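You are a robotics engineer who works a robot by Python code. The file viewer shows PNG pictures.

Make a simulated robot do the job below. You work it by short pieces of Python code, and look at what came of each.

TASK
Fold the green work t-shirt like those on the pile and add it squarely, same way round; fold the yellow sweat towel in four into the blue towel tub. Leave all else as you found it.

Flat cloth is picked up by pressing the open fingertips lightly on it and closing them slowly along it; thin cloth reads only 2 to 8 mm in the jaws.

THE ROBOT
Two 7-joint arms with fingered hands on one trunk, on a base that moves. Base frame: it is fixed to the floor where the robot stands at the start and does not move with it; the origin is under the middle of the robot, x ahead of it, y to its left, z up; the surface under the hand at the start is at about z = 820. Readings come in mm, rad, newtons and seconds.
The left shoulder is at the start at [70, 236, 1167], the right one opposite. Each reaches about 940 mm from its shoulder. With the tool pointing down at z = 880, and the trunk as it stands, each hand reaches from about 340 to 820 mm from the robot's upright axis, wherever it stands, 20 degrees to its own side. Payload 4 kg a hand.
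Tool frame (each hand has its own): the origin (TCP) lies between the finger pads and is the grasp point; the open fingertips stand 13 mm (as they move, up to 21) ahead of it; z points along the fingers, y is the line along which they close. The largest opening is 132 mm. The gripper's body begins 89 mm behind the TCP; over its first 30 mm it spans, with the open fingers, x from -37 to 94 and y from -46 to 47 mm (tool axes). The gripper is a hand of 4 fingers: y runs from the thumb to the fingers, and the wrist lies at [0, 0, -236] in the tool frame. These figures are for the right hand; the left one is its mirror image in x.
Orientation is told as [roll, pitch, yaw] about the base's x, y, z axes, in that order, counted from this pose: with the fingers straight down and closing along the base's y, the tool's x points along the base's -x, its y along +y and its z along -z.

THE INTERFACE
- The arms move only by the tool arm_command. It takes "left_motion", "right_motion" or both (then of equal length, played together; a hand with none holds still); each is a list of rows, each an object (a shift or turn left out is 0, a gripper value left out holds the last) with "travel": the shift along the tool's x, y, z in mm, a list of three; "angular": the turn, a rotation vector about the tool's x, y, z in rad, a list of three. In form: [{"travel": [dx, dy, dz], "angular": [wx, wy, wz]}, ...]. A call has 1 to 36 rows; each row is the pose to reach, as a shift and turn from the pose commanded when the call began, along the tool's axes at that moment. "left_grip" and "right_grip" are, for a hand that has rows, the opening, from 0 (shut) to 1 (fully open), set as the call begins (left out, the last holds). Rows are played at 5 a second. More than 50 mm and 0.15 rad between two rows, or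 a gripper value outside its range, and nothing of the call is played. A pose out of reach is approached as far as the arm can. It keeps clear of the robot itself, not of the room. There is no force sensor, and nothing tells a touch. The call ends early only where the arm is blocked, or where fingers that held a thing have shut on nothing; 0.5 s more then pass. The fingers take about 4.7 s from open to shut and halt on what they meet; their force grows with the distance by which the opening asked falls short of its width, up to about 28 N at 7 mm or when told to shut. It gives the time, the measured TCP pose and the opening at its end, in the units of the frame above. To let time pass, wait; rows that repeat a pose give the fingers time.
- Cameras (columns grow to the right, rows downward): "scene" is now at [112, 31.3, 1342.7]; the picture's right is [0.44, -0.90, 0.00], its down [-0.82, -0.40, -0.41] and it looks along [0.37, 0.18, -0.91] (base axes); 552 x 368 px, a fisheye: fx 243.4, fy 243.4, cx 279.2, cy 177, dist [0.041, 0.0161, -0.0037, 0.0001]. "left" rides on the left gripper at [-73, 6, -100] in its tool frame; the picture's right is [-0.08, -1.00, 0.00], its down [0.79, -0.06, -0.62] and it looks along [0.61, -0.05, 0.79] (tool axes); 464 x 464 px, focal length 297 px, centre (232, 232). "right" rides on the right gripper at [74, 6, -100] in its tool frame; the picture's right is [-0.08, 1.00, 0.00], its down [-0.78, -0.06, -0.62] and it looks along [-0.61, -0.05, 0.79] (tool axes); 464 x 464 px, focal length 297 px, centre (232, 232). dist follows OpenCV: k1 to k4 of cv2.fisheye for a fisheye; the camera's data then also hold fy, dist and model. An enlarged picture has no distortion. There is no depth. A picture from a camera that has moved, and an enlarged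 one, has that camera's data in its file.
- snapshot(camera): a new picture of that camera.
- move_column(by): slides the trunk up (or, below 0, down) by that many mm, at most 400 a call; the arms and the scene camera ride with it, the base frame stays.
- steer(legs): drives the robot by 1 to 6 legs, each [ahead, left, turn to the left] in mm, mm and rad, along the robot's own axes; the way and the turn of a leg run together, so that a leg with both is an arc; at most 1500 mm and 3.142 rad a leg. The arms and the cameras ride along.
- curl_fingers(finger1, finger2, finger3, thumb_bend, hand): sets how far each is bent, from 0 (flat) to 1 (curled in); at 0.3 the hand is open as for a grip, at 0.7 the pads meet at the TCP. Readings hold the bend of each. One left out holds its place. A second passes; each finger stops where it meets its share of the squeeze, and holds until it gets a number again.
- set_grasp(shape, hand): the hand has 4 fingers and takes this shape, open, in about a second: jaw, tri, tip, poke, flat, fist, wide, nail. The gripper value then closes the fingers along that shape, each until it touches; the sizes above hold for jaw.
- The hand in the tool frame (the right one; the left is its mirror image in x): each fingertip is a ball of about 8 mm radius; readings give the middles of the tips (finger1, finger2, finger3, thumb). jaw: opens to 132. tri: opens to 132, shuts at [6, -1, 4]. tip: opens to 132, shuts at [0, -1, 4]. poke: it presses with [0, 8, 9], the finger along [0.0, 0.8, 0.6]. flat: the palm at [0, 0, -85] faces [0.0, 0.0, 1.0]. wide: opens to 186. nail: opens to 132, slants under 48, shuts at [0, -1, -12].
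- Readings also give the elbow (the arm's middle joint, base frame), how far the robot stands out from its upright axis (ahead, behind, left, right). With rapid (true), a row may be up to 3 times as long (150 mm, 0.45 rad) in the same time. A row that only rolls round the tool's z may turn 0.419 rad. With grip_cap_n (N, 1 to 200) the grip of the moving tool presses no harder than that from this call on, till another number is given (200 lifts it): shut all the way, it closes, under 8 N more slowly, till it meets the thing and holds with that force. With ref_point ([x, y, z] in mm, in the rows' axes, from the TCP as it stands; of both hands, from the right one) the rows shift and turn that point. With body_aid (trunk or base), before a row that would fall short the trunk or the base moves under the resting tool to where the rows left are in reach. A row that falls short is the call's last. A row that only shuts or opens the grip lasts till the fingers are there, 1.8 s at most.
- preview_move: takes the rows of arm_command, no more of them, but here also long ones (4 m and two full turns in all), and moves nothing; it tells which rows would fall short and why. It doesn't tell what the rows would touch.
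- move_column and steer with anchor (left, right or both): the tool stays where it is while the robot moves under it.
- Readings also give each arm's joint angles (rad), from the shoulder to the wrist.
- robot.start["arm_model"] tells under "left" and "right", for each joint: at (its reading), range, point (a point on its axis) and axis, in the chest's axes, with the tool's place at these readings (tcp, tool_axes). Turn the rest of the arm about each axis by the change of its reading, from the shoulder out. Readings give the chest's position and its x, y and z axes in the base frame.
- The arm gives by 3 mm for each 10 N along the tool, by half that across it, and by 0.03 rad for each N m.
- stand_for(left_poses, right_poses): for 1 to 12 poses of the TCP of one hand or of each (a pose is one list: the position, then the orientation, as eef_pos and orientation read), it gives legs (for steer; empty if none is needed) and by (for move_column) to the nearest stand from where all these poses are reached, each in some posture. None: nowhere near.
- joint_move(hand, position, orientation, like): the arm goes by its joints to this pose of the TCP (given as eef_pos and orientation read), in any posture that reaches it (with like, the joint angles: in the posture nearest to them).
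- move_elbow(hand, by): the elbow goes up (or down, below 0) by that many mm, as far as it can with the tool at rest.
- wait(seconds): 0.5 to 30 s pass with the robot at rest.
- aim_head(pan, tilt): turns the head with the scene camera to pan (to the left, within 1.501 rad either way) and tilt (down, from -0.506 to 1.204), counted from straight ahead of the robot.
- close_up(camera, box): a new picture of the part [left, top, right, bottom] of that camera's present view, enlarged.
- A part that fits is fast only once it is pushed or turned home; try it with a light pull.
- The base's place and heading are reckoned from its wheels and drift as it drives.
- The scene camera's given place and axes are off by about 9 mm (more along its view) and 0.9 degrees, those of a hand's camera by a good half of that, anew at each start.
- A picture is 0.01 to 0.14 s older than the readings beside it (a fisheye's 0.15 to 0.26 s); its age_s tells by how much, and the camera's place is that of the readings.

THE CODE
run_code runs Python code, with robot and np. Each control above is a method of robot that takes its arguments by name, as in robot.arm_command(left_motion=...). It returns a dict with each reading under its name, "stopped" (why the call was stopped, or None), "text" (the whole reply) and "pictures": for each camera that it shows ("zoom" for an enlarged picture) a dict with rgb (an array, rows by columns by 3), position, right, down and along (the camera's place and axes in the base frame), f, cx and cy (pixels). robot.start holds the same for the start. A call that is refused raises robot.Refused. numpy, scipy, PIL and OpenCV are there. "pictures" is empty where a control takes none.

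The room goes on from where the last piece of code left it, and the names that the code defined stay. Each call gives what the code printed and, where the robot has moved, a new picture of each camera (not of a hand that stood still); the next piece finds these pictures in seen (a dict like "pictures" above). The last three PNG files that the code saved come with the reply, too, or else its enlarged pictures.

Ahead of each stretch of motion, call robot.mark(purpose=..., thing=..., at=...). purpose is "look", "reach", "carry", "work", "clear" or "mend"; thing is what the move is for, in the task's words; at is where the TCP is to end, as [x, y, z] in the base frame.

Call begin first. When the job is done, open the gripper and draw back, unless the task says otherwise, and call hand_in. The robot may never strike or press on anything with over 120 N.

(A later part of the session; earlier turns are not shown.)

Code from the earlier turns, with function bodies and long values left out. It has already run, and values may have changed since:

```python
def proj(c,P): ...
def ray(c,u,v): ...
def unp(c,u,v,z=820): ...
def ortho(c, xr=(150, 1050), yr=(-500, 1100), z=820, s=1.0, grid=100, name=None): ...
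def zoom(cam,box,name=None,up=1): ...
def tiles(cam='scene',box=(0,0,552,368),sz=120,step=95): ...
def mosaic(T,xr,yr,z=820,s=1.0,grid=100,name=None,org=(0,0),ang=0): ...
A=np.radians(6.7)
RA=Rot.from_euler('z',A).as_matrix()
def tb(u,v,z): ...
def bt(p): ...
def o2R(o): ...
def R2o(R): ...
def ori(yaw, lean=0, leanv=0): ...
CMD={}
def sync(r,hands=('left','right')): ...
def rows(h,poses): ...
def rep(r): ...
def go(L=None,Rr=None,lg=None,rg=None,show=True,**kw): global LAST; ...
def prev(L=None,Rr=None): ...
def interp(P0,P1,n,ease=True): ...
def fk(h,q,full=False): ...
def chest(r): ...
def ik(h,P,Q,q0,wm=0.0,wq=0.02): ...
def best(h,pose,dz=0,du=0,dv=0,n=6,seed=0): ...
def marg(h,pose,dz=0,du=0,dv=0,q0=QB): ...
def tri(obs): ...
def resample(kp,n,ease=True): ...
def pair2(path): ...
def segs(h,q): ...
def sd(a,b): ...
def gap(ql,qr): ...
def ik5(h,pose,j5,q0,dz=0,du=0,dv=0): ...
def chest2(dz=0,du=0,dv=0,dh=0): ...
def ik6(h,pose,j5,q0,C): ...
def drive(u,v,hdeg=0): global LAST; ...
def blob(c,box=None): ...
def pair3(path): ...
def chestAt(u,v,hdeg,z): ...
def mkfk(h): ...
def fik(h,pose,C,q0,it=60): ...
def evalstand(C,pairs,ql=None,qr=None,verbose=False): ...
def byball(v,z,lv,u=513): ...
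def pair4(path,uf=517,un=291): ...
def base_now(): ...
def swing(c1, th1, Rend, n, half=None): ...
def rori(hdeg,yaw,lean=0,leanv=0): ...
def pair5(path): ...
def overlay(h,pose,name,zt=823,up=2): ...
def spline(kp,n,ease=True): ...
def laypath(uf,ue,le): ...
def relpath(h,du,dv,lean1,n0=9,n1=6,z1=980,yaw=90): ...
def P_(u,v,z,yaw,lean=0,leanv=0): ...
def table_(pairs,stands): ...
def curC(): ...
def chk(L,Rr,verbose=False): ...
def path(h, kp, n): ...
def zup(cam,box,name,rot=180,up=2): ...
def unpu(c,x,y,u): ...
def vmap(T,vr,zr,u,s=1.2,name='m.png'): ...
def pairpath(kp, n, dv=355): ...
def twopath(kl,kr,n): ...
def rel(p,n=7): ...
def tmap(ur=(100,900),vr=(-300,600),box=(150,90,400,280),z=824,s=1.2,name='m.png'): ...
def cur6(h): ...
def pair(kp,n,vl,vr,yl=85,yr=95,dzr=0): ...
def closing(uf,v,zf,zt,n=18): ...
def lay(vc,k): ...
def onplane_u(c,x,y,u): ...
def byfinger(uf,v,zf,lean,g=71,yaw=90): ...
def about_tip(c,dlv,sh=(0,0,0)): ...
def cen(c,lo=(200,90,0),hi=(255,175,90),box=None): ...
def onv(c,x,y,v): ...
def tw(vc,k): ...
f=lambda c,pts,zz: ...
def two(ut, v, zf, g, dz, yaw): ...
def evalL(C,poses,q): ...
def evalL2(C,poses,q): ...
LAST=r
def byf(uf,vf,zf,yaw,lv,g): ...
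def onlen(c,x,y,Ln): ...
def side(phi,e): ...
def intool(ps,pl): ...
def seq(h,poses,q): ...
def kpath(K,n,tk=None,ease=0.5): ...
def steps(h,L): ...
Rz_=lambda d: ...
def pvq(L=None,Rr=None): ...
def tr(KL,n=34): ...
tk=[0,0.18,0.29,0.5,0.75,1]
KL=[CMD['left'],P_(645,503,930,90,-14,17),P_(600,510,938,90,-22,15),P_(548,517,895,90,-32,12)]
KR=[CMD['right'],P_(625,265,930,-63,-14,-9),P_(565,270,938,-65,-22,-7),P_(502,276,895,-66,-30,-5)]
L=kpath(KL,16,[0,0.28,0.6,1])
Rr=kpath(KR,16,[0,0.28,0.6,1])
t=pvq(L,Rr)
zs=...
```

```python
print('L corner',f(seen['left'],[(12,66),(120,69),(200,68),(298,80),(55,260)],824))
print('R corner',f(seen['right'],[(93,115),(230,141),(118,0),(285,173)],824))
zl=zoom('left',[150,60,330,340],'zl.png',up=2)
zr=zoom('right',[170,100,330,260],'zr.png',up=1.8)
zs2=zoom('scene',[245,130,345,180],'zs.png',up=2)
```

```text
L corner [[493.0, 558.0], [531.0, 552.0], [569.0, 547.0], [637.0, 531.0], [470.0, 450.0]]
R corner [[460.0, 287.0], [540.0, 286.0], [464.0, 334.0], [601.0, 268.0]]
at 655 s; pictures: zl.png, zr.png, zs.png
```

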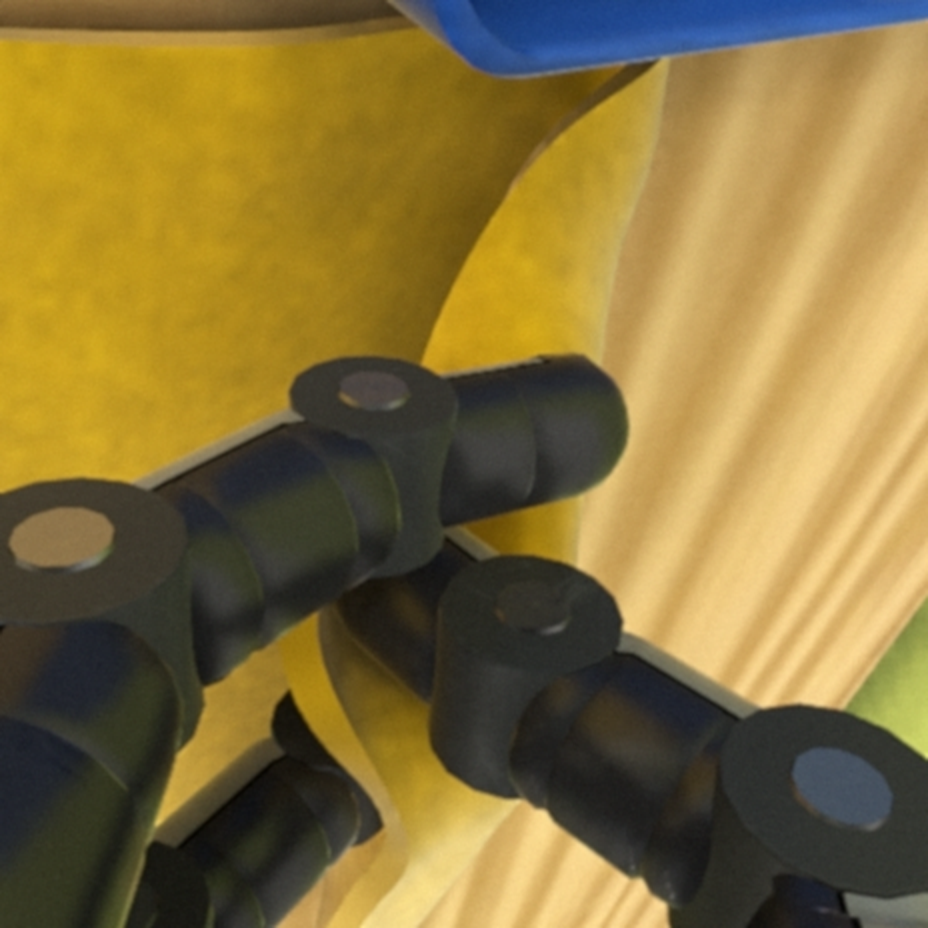

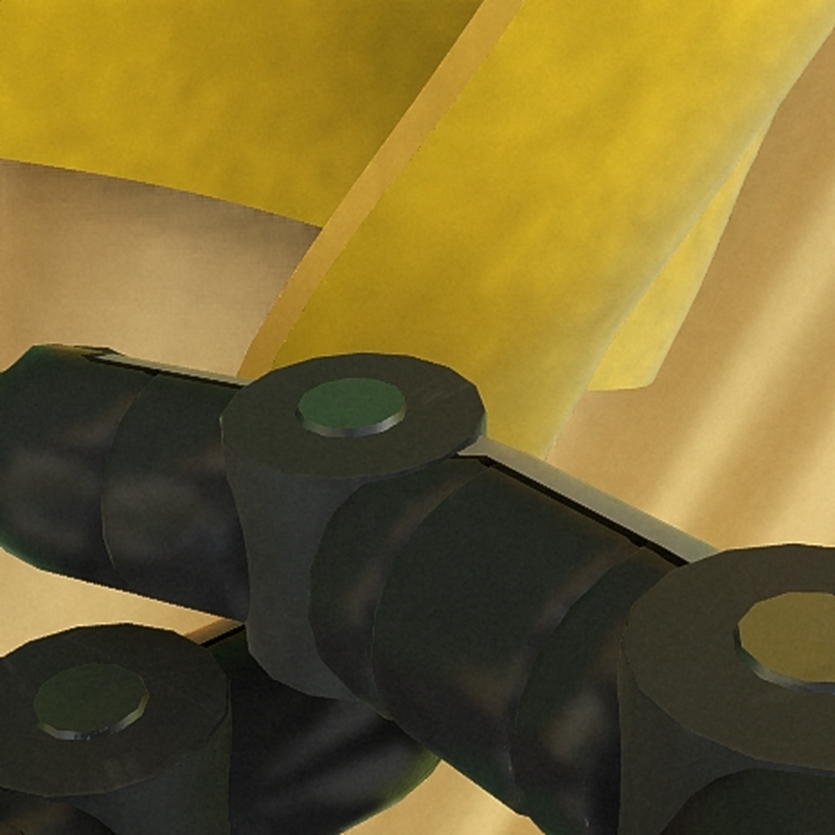

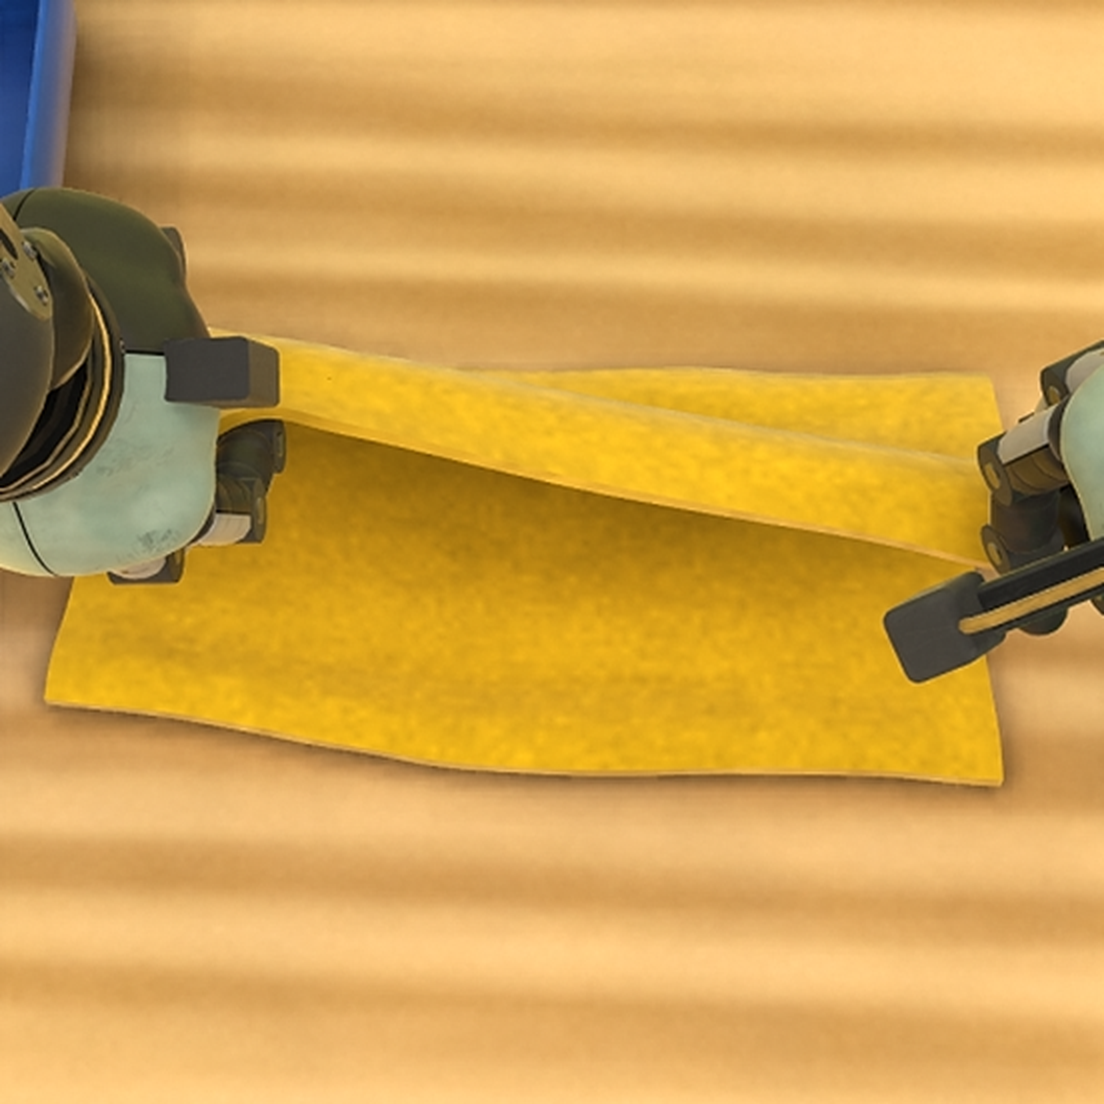

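```python
KL=[CMD['left'],P_(520,525,874,88,-33,10),P_(502,531,856,86,-33,8)]
KR=[CMD['right'],P_(480,282,868,-68,-30,-4),P_(466,286,846,-70,-30,-3)]
L=kpath(KL,7);Rr=kpath(KR,7)
print([int(np.linalg.norm(a[0]-b[0])) for a,b in zip(L,Rr)]);t=pvq(L,Rr);print(t)
if 'every row' in t:
    robot.mark(purpose='work',thing='yellow sweat towel (first fold)',at=L[-1][0].tolist())
    r=go(L,Rr)
    zs=zoom('scene',[240,120,350,195],'zs.png',up=1.8)
    mosaic([zs],(400,700),(220,620),z=830,s=2.4,grid=50,ang=A,name='m.png')
```

```text
[245, 245, 246, 246, 247, 247, 247]
every row is in reach
t 656.5 stopped None
left uvz [501.3 529.8 856.7] err [-0.7 -1.2  0.7] rot [-0.001  0.    -0.003] w 0.0 bend [0.79, 0.63, 0.77, 0.74]
   tips [[-23.0, -11.9, -2.5], [-0.7, 16.5, 8.4], [23.1, -8.2, 1.4], [-0.1, 2.4, -1.7]] j [1.365, 0.539, -1.99, 1.995, -0.801, -0.901, -0.466]
right uvz [464.1 286.9 847.7] err [-1.9  0.9  1.7] rot [ 0.004 -0.002  0.002] w 0.0 bend [0.8, 0.65, 0.79, 0.84]
   tips [[22.9, -13.2, -1.5], [0.1, 14.6, 9.9], [-22.4, -13.6, -2.0], [-0.9, 2.1, 0.2]] j [1.466, 0.759, -2.171, 2.126, -0.679, -0.866, 2.253]
at 656 s; pictures: scene, right, left, zs.png, m.png
```

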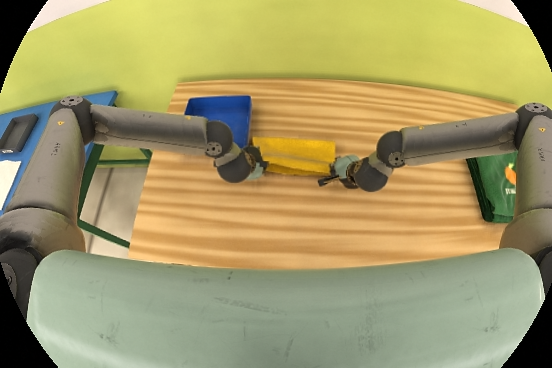

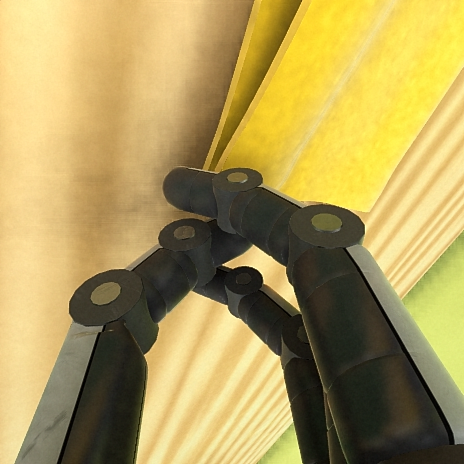

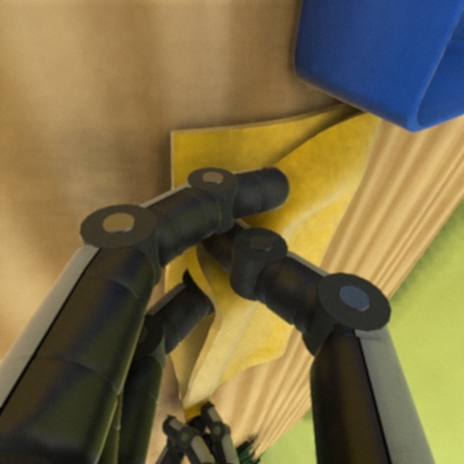

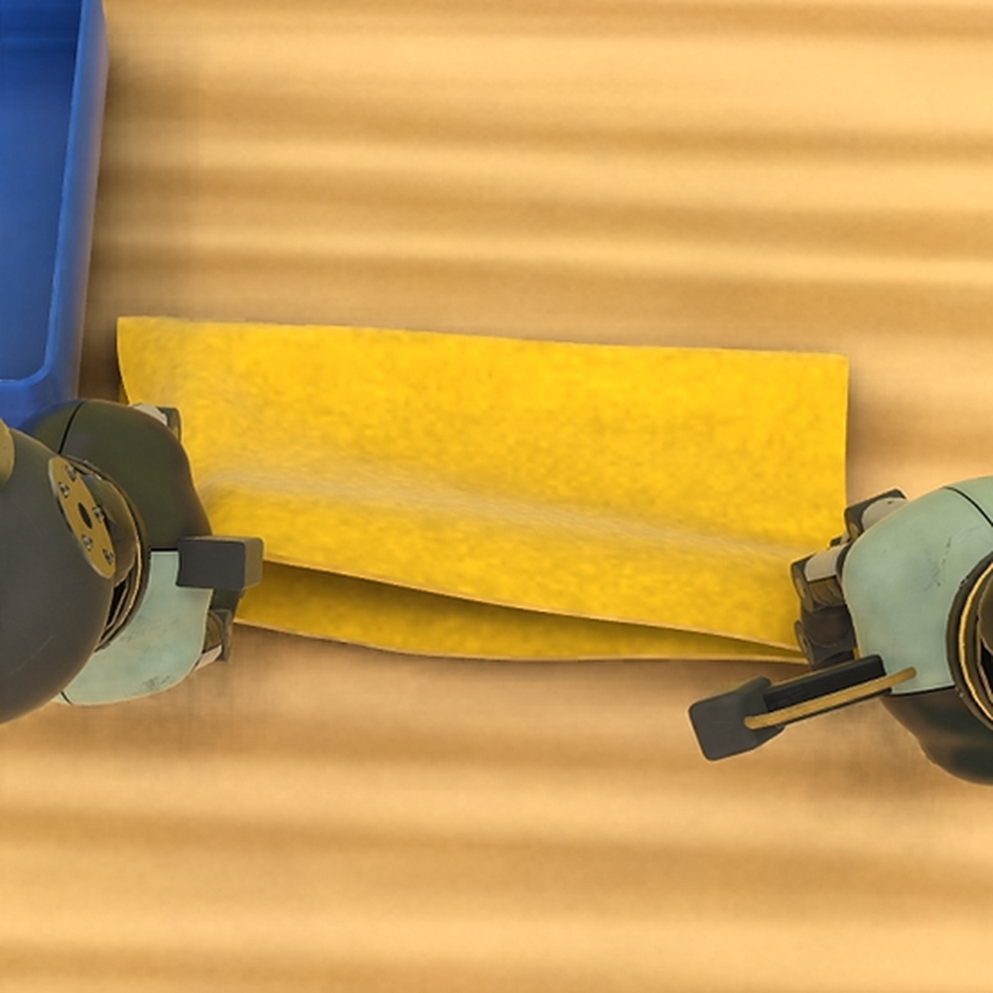

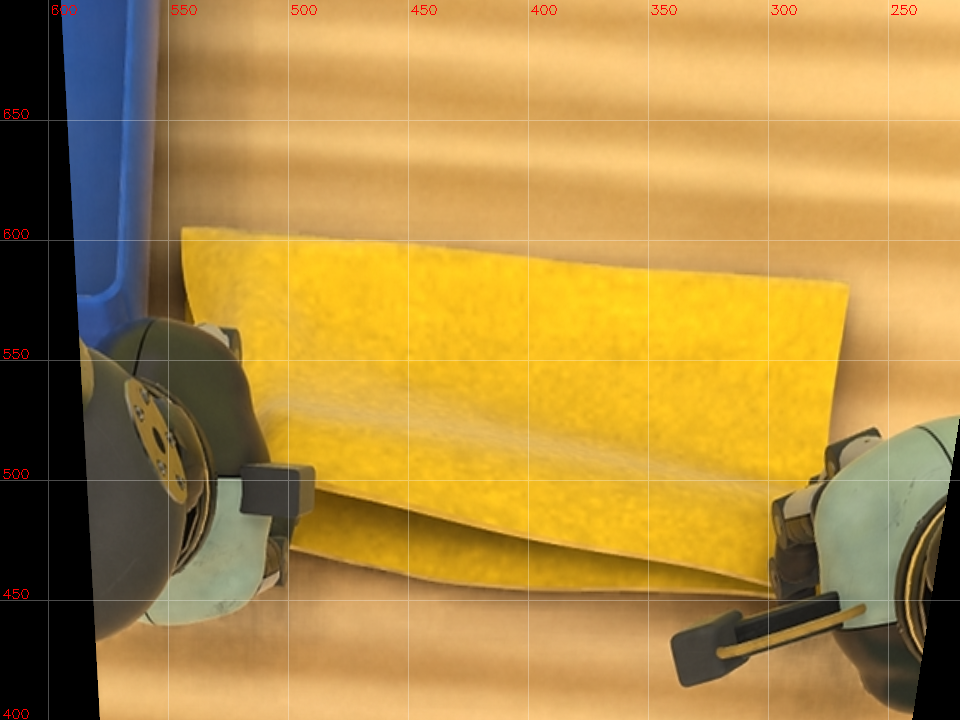

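```python
robot.mark(purpose='clear',thing='yellow sweat towel (first fold)',at=tb(430,480,930).tolist())
L=interp(CMD['left'],P_(502,534,858,86,-33,8),6);Rr=interp(CMD['right'],P_(471,285,847,-70,-30,-3),6)
r=go(L,Rr,lg=0.24,rg=0.24)
zs=zoom('scene',[240,120,350,195],'zs.png',up=1.8)
```

```text
t 660.0 stopped None
left uvz [501.3 533.6 858.4] err [-0.7 -0.4  0.4] rot [-0.003  0.001 -0.003] w 30.9 bend [0.61, 0.6, 0.6, 0.61]
   tips [[-22.6, 22.4, 5.6], [0.1, 23.4, 5.3], [22.8, 24.3, 5.0], [0.6, -25.7, 3.6]] j [1.37, 0.553, -1.991, 2.005, -0.794, -0.897, -0.475]
right uvz [469.2 284.5 848. ] err [-1.8 -0.5  1. ] rot [ 0.001  0.001 -0.001] w 31.6 bend [0.61, 0.6, 0.61, 0.61]
   tips [[22.7, 24.2, 5.1], [-0.6, 23.5, 4.8], [-22.7, 24.1, 5.0], [0.4, -25.0, 4.0]] j [1.468, 0.759, -2.164, 2.112, -0.688, -0.853, 2.255]
at 660 s; pictures: scene, right, left, zs.png
```

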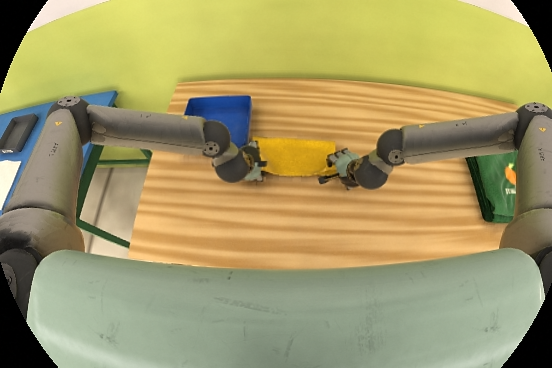

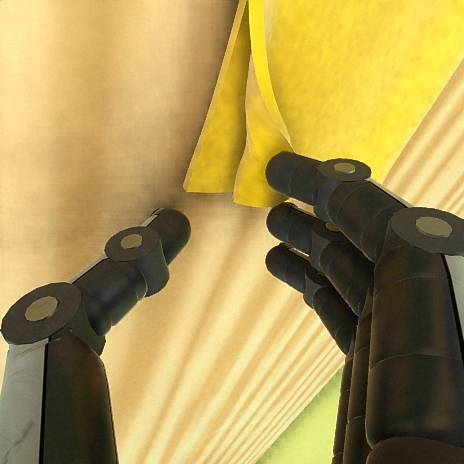

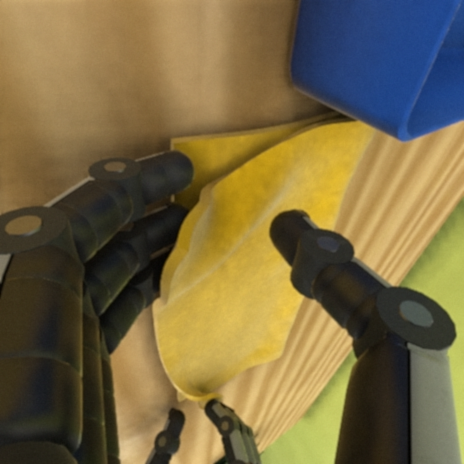

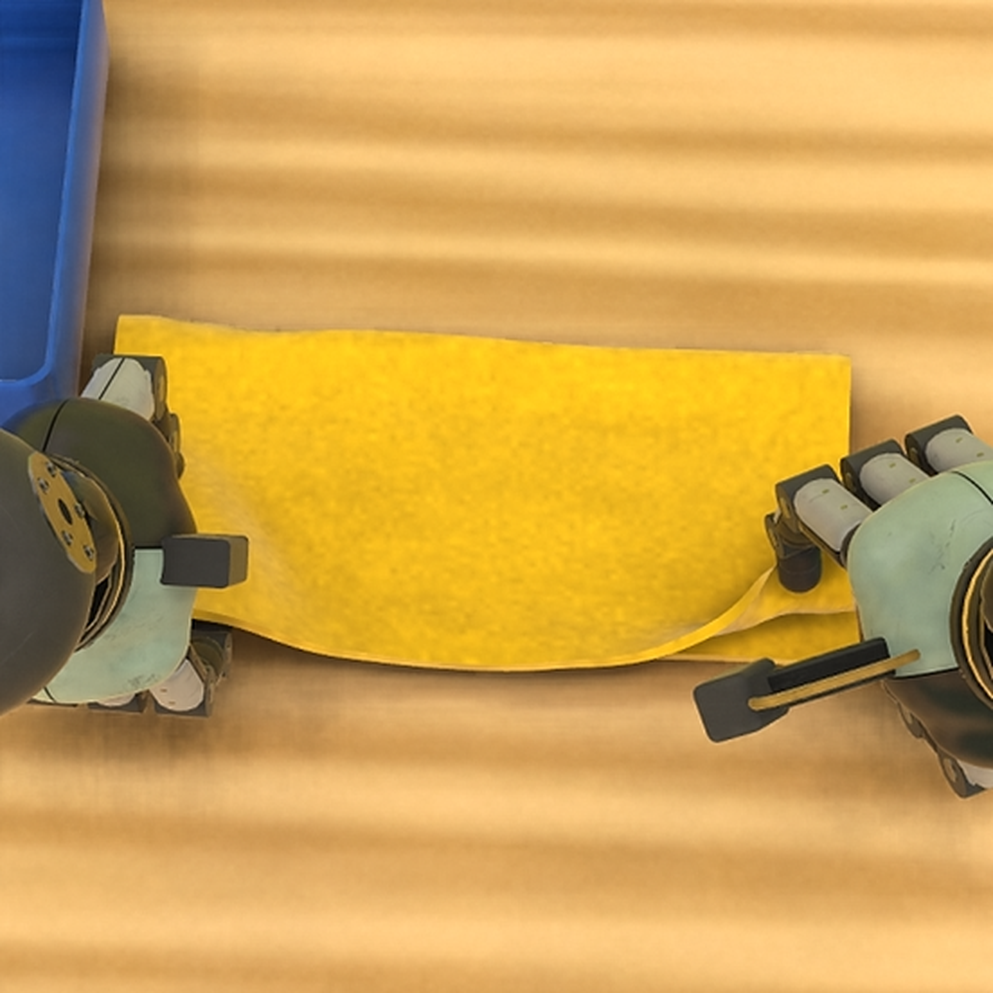

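```python
zr=zoom('right',[170,60,370,260],'zr.png',up=2)
zs=zoom('scene',[305,145,345,180],'zs.png',up=1.6)
zl=zoom('left',[150,350,270,450],'zl.png',up=1.8)
```

```text
at 660 s; pictures: zr.png, zs.png, zl.png
```

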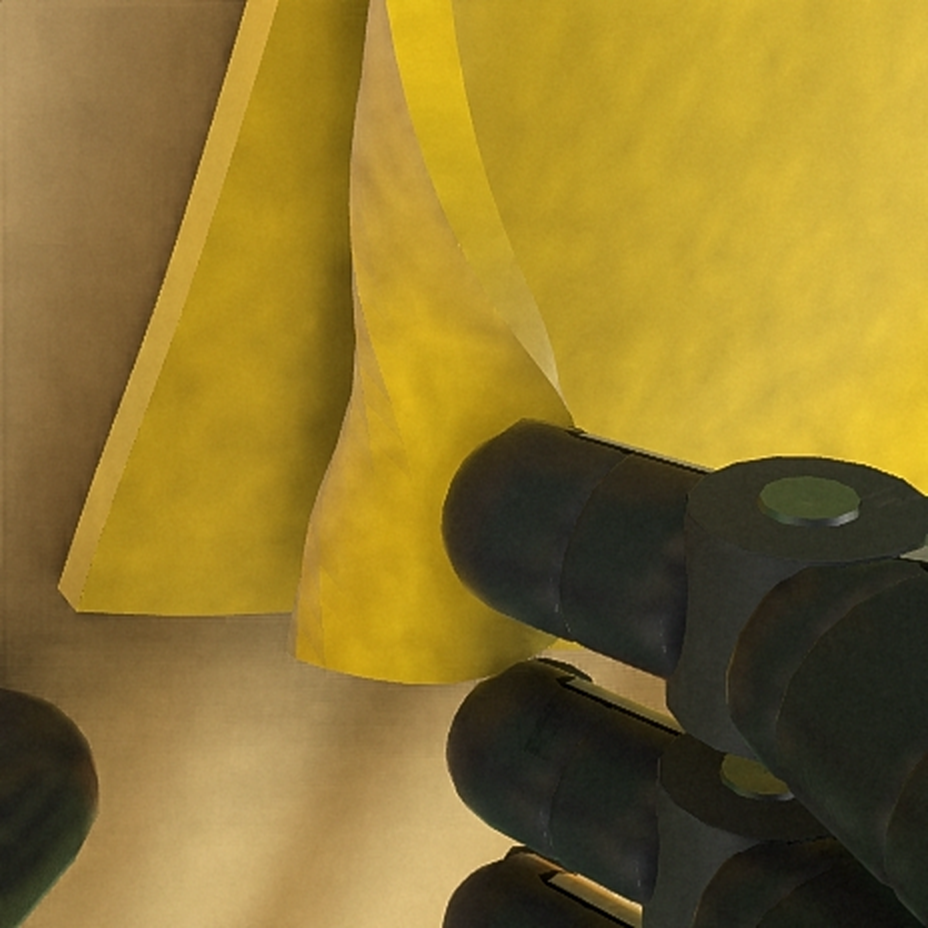

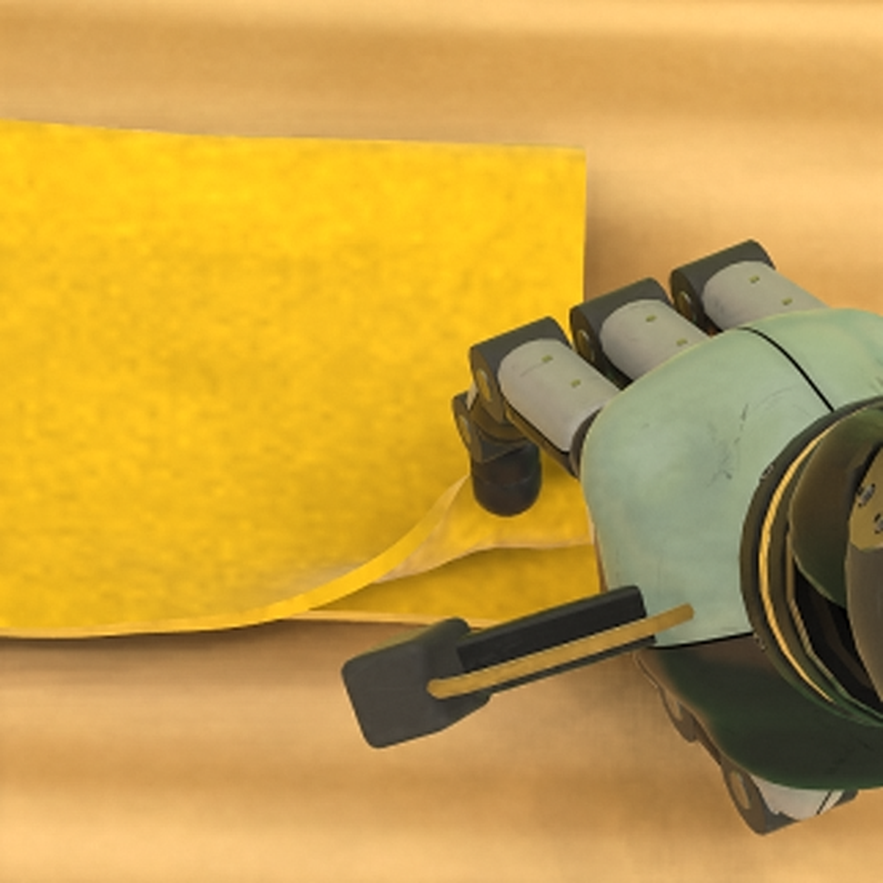

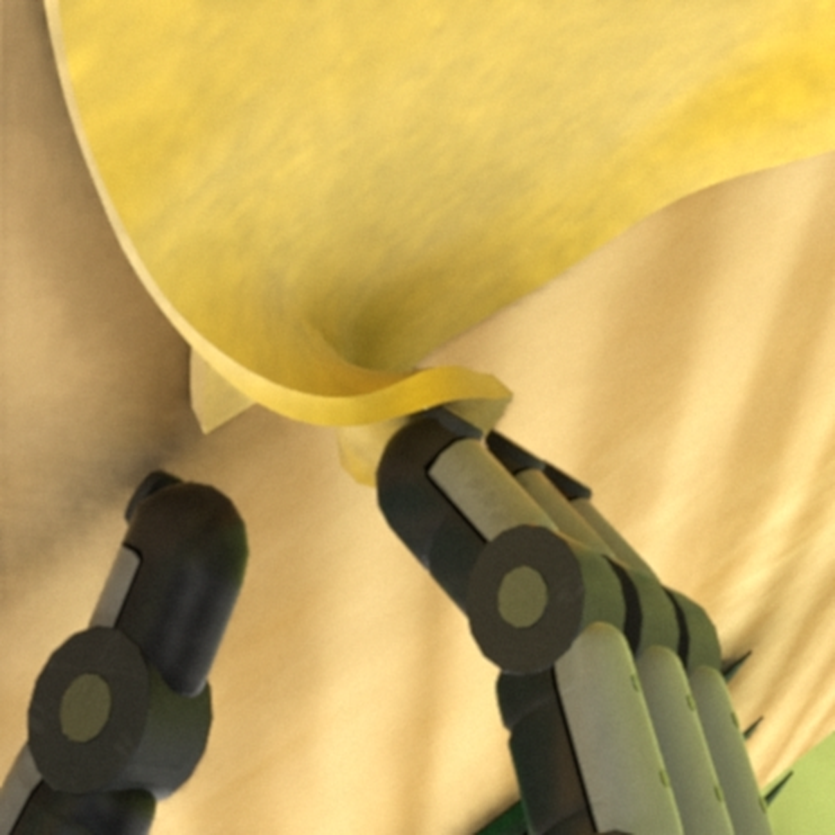

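```python
KL=[CMD['left'],P_(476,541,860,86,-33,8),P_(450,540,880,82,-28,8),P_(440,525,935,68,-18,8)]
KR=[CMD['right'],P_(446,281,846,-70,-30,-3),P_(420,272,850,-68,-28,-3),P_(420,225,920,-52,-18,-6)]
L=kpath(KL,13,[0,0.33,0.62,1]);Rr=kpath(KR,13,[0,0.33,0.62,1])
print(steps('left',L),steps('right',Rr));t=pvq(L,Rr);print(t)
if 'every row' in t:
    robot.mark(purpose='clear',thing='yellow sweat towel (first fold)',at=L[-1][0].tolist())
    r=go(L,Rr)
    zs=zoom('scene',[240,120,350,195],'zs.png',up=1.8)
    mosaic([zs],(400,700),(220,620),z=827,s=2.4,grid=50,ang=A,name='m.png')
```

```text
(np.float64(12.3), 0.063) (np.float64(19.7), 0.074)
every row is in reach
t 663.0 stopped None
left uvz [438.9 524.3 936.2] err [-1.1 -0.7  1.2] rot [-0.002 -0.004  0.001] w 30.9 bend [0.6, 0.6, 0.6, 0.61]
   tips [[-22.6, 22.4, 5.6], [0.1, 23.4, 5.3], [22.8, 24.3, 5.0], [0.6, -25.7, 3.6]] j [1.552, 0.517, -1.838, 2.185, -1.229, -0.503, -0.346]
right uvz [418.6 224.3 921.2] err [-1.4 -0.7  1.2] rot [0.005 0.001 0.003] w 31.6 bend [0.61, 0.6, 0.61, 0.61]
   tips [[22.7, 24.2, 5.1], [-0.6, 23.5, 4.8], [-22.7, 24.1, 5.0], [0.4, -25.0, 4.0]] j [1.705, 1.061, -2.117, 2.309, -0.949, -0.469, 1.965]
at 663 s; pictures: scene, right, left, zs.png, m.png
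```

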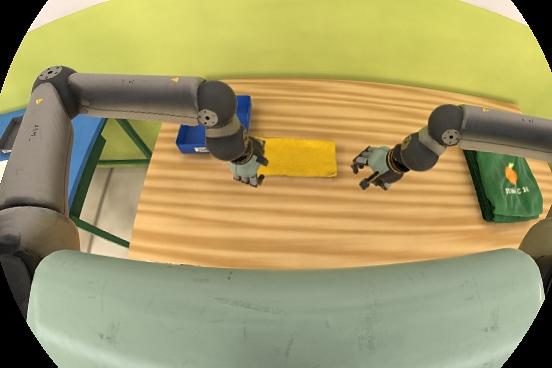

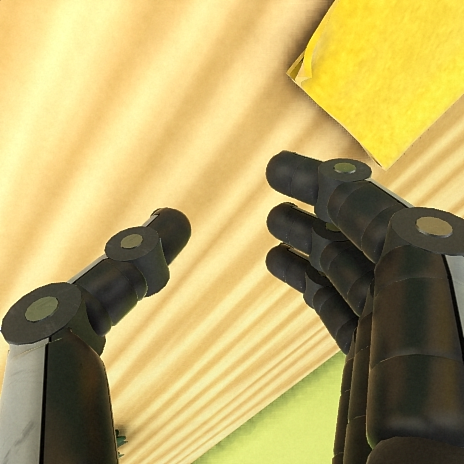

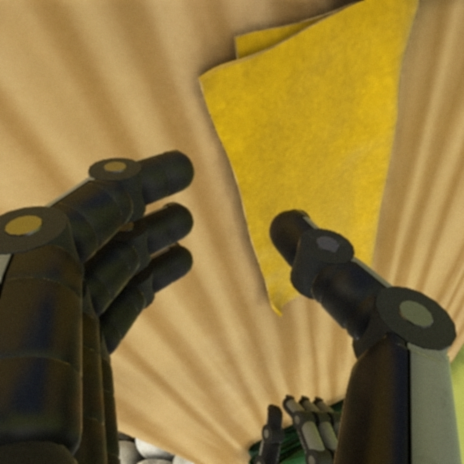

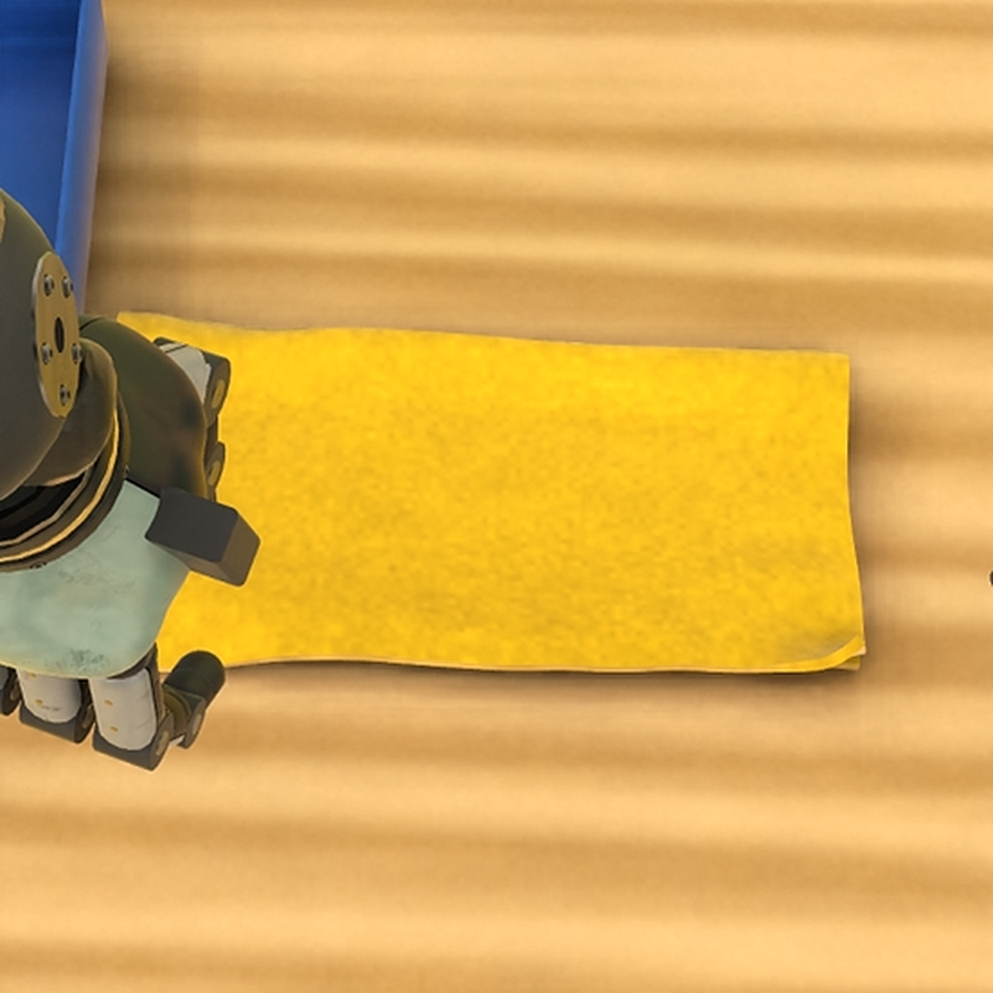

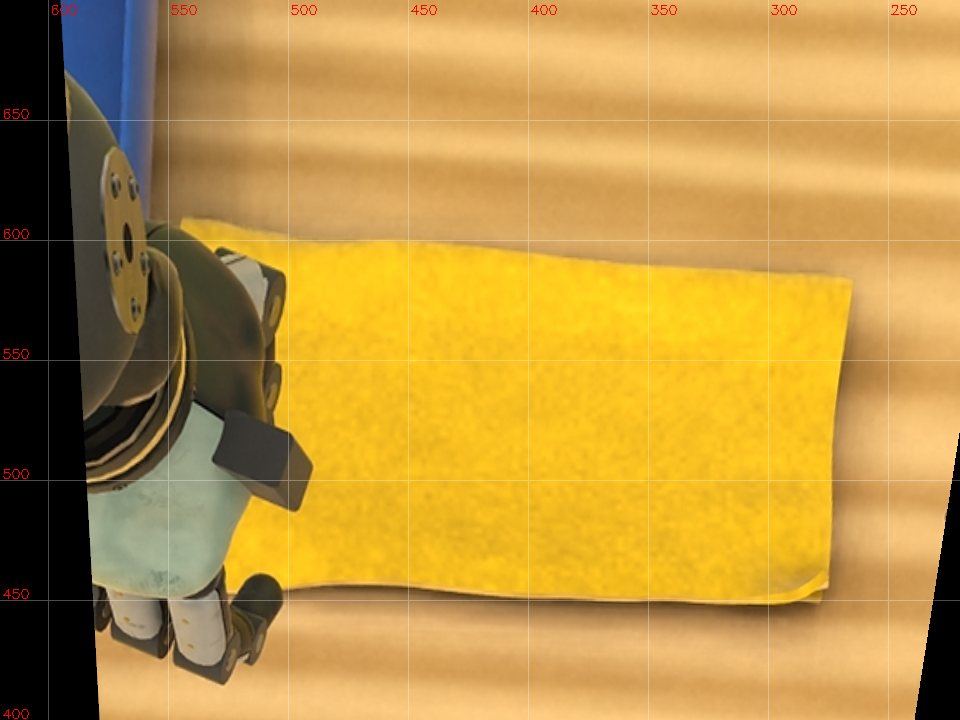

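```python
cl=seen['left'];cr=seen['right']
print('L: lower corner',f(cl,[(235,36)],824),'top corner',f(cl,[(199,77)],827),'edges',f(cl,[(240,58),(300,31),(330,13),(410,30),(395,120),(383,200),(225,150),(250,230)],827))
print('R:',f(cr,[(287,73),(296,80),(383,167),(340,125),(335,0),(463,95)],826))
zl=zoom('left',[180,0,420,160],'zl.png',up=2)
zr=zoom('right',[260,0,460,200],'zr.png',up=2)
mosaic([cl],(400,700),(220,620),z=826,s=2.4,grid=50,ang=A,name='m.png');
```

```text
L: lower corner [[495.0, 559.0]] top corner [[465.0, 548.0]] edges [[494.0, 548.0], [537.0, 547.0], [559.0, 549.0], [622.0, 516.0], [616.0, 448.0], [609.0, 355.0], [464.0, 494.0], [460.0, 406.0]]
R: [[458.0, 286.0], [467.0, 286.0], [598.0, 278.0], [522.0, 282.0], [458.0, 330.0], [610.0, 357.0]]
at 663 s; pictures: zl.png, zr.png, m.png
```

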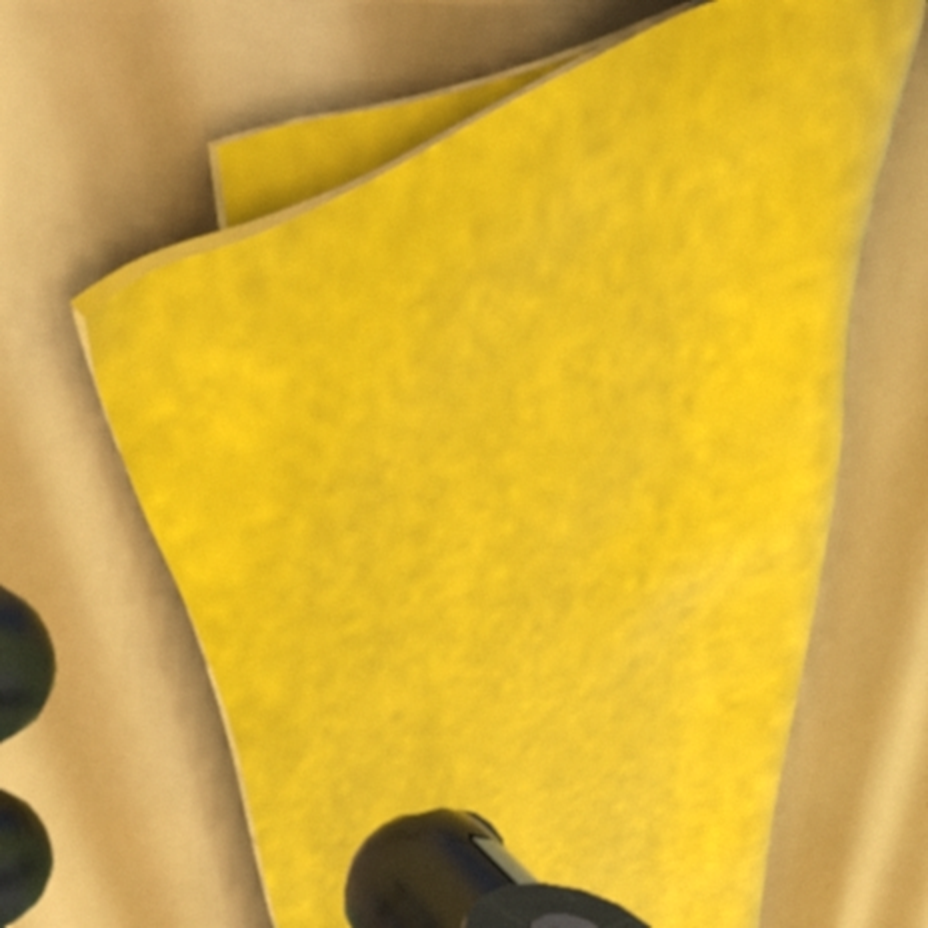

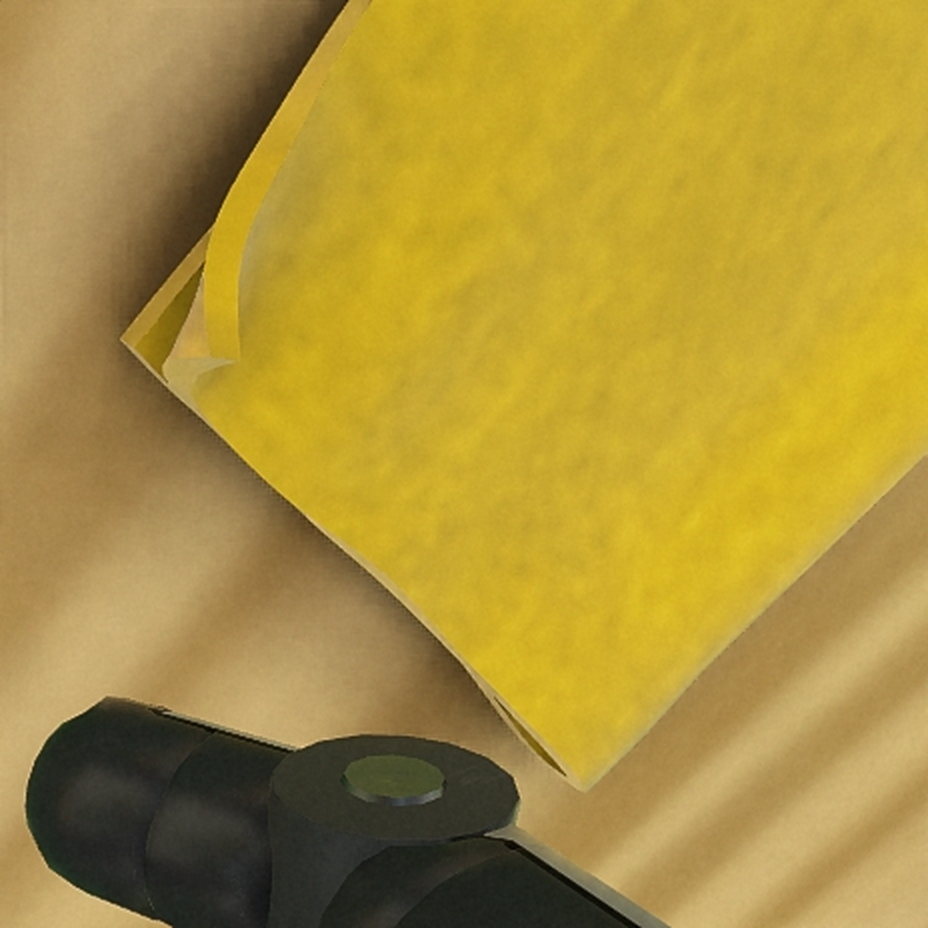

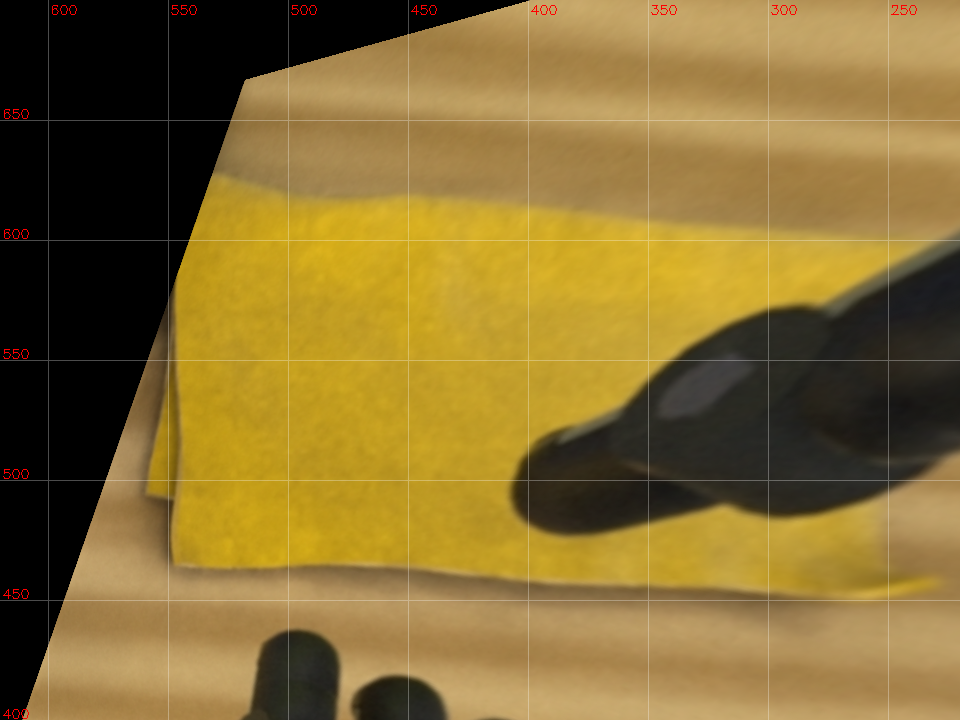

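```python
C=curC();ql0=np.array(LAST['left_joint angles']);print(bt(C[0]))
tests=[P_(527,291,835,-4,0,-7),P_(528,312,835,-4,0,-7),P_(521,225,850,-4,0,0),P_(521,225,850,-4,0,8),P_(523,260,930,-4,0,15),P_(530,350,940,-4,0,30),P_(537,430,860,-4,0,45),P_(537,445,840,-4,0,7),P_(657,640,950,0,0,10),P_(657,725,862,0,0,32)]
print(evalL2(C,tests,ql0))
for i in range(1,len(tests)+1):
    pass
print(pvq(tests,None))
```

```text
[  -7.06144367  467.01326107 1315.6       ]
[(225, 0.0), (164, 0.0), (283, 0.0), (147, 0.0), (0, 0.18), (0, 0.61), (0, 0.72), (0, 0.45), (0, 0.43), (0, 0.42)]
left hand would fall short: (row 1: joint 2 at its end (1 is at the shoulder); short by 38.0 mm and 0.175 rad; another posture of the arm reaches the last pose; with body_aid the robot looks
at 663 s; pictures: scene
```

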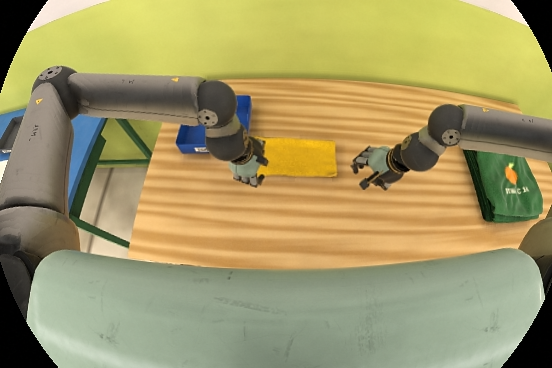

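```python
def dense(K,n=4):
    o=[]
    for a,b in zip(K,K[1:]): o+=interp(a,b,n,False)
    return o
DK=dense([CMD['left']]+tests+[P_(657,700,870,0,0,10),P_(657,690,1000,0,0,0)])
for dv in (0,-60,-100,-140,-180):
  for du in (0,):
    for dz in (0,-60,-120):
        C2=(C[0]+RA@np.array([du,dv,dz]),C[1]);o=evalL2(C2,DK,ql0)
        print(du,dv,dz,max(x[0] for x in o),min(x[1] for x in o[3:]))
print(LAST['stands out'],LAST['robot x, y, heading'])
```

```text
0 0 0 285 0.0
0 0 -60 214 0.0
0 0 -120 186 0.0
0 -60 0 98 0.0
0 -60 -60 53 0.0
0 -60 -120 29 0.0
0 -100 0 0 0.05
0 -100 -60 0 0.09
0 -100 -120 0 0.11
0 -140 0 0 0.09
0 -140 -60 0 0.13
0 -140 -120 0 0.1
0 -180 0 23 0.0
0 -180 -60 0 0.02
0 -180 -120 8 0.0
[500.0, 290.0, 450.0, 600.0] [-63.8, 466.8, 0.094]
at 663 s; pictures: none, as the robot has not moved
```

```python
robot.mark(purpose='reach',thing='yellow sweat towel (right end, for the second fold)',at=tb(527,291,836).tolist())
x,y,h=LAST['robot x, y, heading'];b=bt([x,y,0]);print(b,np.degrees(h-A))
r=drive(b[0],b[1]-125,np.degrees(h-A));sync(r)
L=kpath([CMD['left'],P_(490,340,925,25,-6,2),P_(527,293,885,-4,0,-6)],14)
Rr=interp(CMD['right'],P_(430,-10,980,-10,-5,-5),14)
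print(steps('left',L),steps('right',Rr),chk(L,Rr));t=pvq(L,Rr);print(t)
if 'every row' in t:
    r=go(L,Rr,lg=0.35)
    mosaic([r['pictures']['left']] if 'left' in r['pictures'] else [robot.snapshot(camera='left')['pictures']['left']],(400,700),(180,480),z=827,s=2.8,grid=50,ang=A,name='m.png')
```

```text
[ -8.90238736 471.05565223   0.        ] -1.3141967257702616
base [ -9.3 344.    0. ] -0.91 None
t 664.8 stopped None
left uvz [439.  399.5 935.9] err [-0.2 -1.6  0.9] rot [ 0.    -0.005 -0.006] w 30.9 bend [0.6, 0.6, 0.6, 0.61]
   tips [[-22.6, 22.4, 5.6], [0.1, 23.4, 5.3], [22.8, 24.3, 5.0], [0.6, -25.7, 3.6]] j [1.552, 0.517, -1.838, 2.185, -1.229, -0.504, -0.346]
right uvz [418.6  99.5 920.4] err [-2.7 -1.4  0.4] rot [ 0.005  0.001 -0.008] w 31.6 bend [0.61, 0.6, 0.61, 0.61]
   tips [[22.7, 24.2, 5.1], [-0.6, 23.5, 4.8], [-22.7, 24.1, 5.0], [0.4, -25.0, 4.0]] j [1.705, 1.059, -2.119, 2.309, -0.949, -0.471, 1.969]
(np.float64(13.1), 0.13) (np.float64(11.1), 0.066) (np.float64(1.0182279892492819e-12), np.float64(0.22077308058811873), 299)
every row is in reach
t 668.2 stopped None
left uvz [527.6 292.5 885.6] err [ 0.6 -0.5  0.6] rot [ 0.    -0.003 -0.001] w 45.1 bend [0.56, 0.56, 0.56, 0.56]
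   tips [[-23.5, 31.7, 5.8], [0.4, 31.9, 4.8], [23.1, 31.4, 5.9], [0.1, -32.6, 3.9]] j [1.576, -0.133, -2.028, 1.154, -1.25, 0.154, -1.88]
right uvz [430.4  -9.6 980.4] err [0.4 0.4 0.4] rot [ 0.003 -0.003 -0.   ] w 31.6 bend [0.61, 0.6, 0.61, 0.61]
   tips [[22.7, 24.2, 5.1], [-0.6, 23.5, 4.8], [-22.7, 24.1, 5.0], [0.4, -25.0, 4.0]] j [1.929, 1.225, -2.087, 2.094, -1.227, 0.007, 0.99]
at 668 s; pictures: scene, right, left, m.png
```

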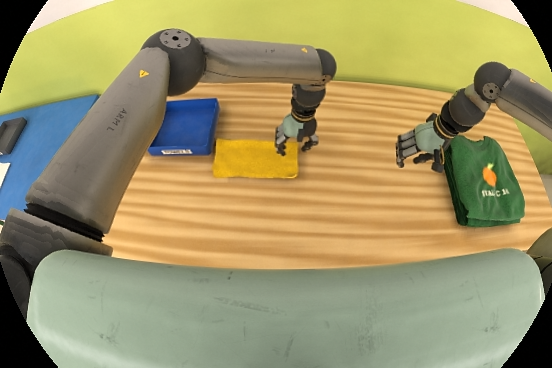

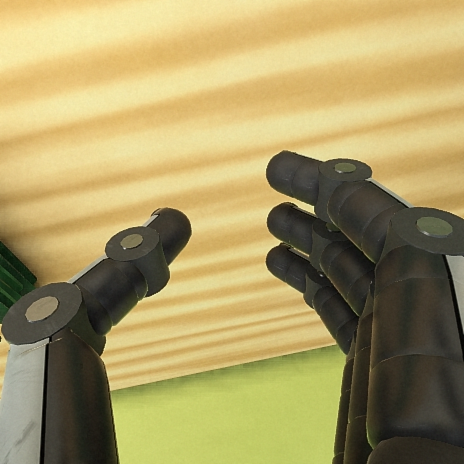

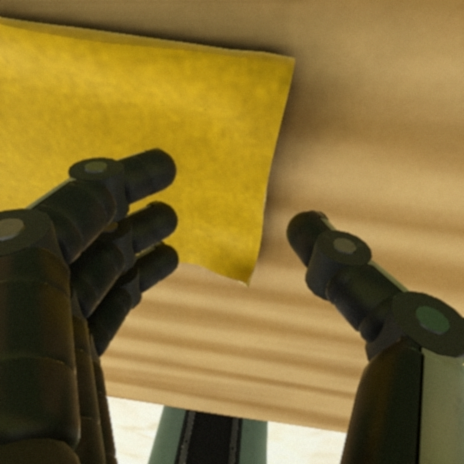

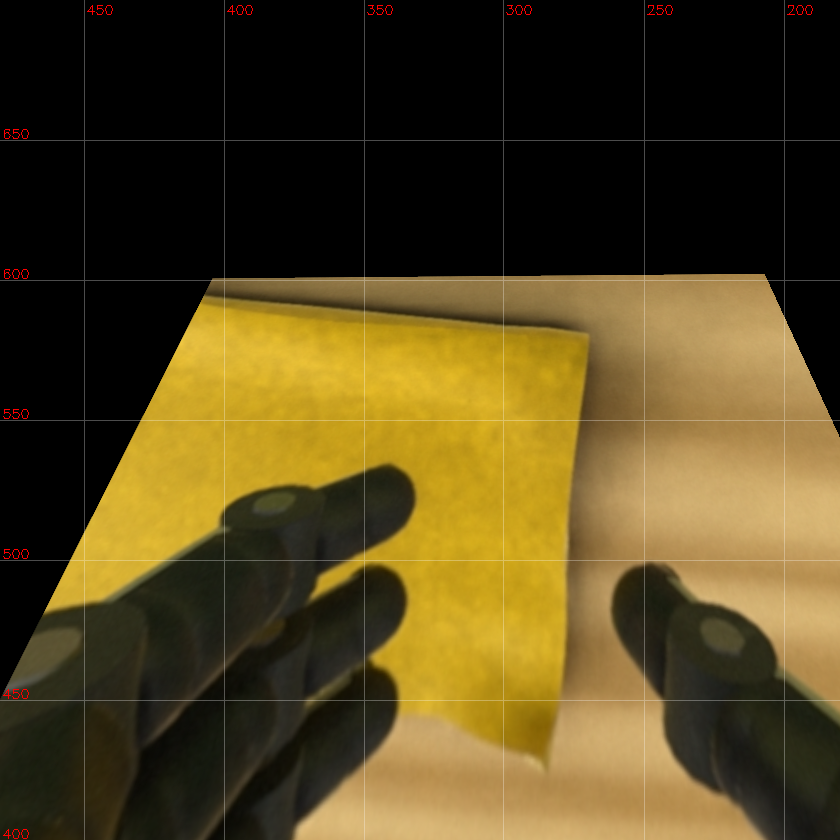

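```python
zs=zoom('scene',[200,105,330,200],'zs.png',up=1.6)
mosaic([zs],(400,700),(220,620),z=827,s=2.4,grid=50,ang=A,name='m.png')
p=np.array(LAST['left_eef_pos']);R=o2R(LAST['left_orientation'])
for t_ in LAST['left_fingertips']:
    w=p+R@np.array(t_);print(bt(w).round(0),(proj(zs,w)*1.6).round(0),proj(seen['left'],w).round(0))
```

```text
[553. 323. 883.] [559. 368.] [153. 160.]
[529. 325. 884.] [556. 409.] [157. 214.]
[507. 326. 883.] [555. 451.] [162. 252.]
[525. 261. 878.] [693. 421.] [306. 224.]
at 668 s; pictures: zs.png, m.png
```

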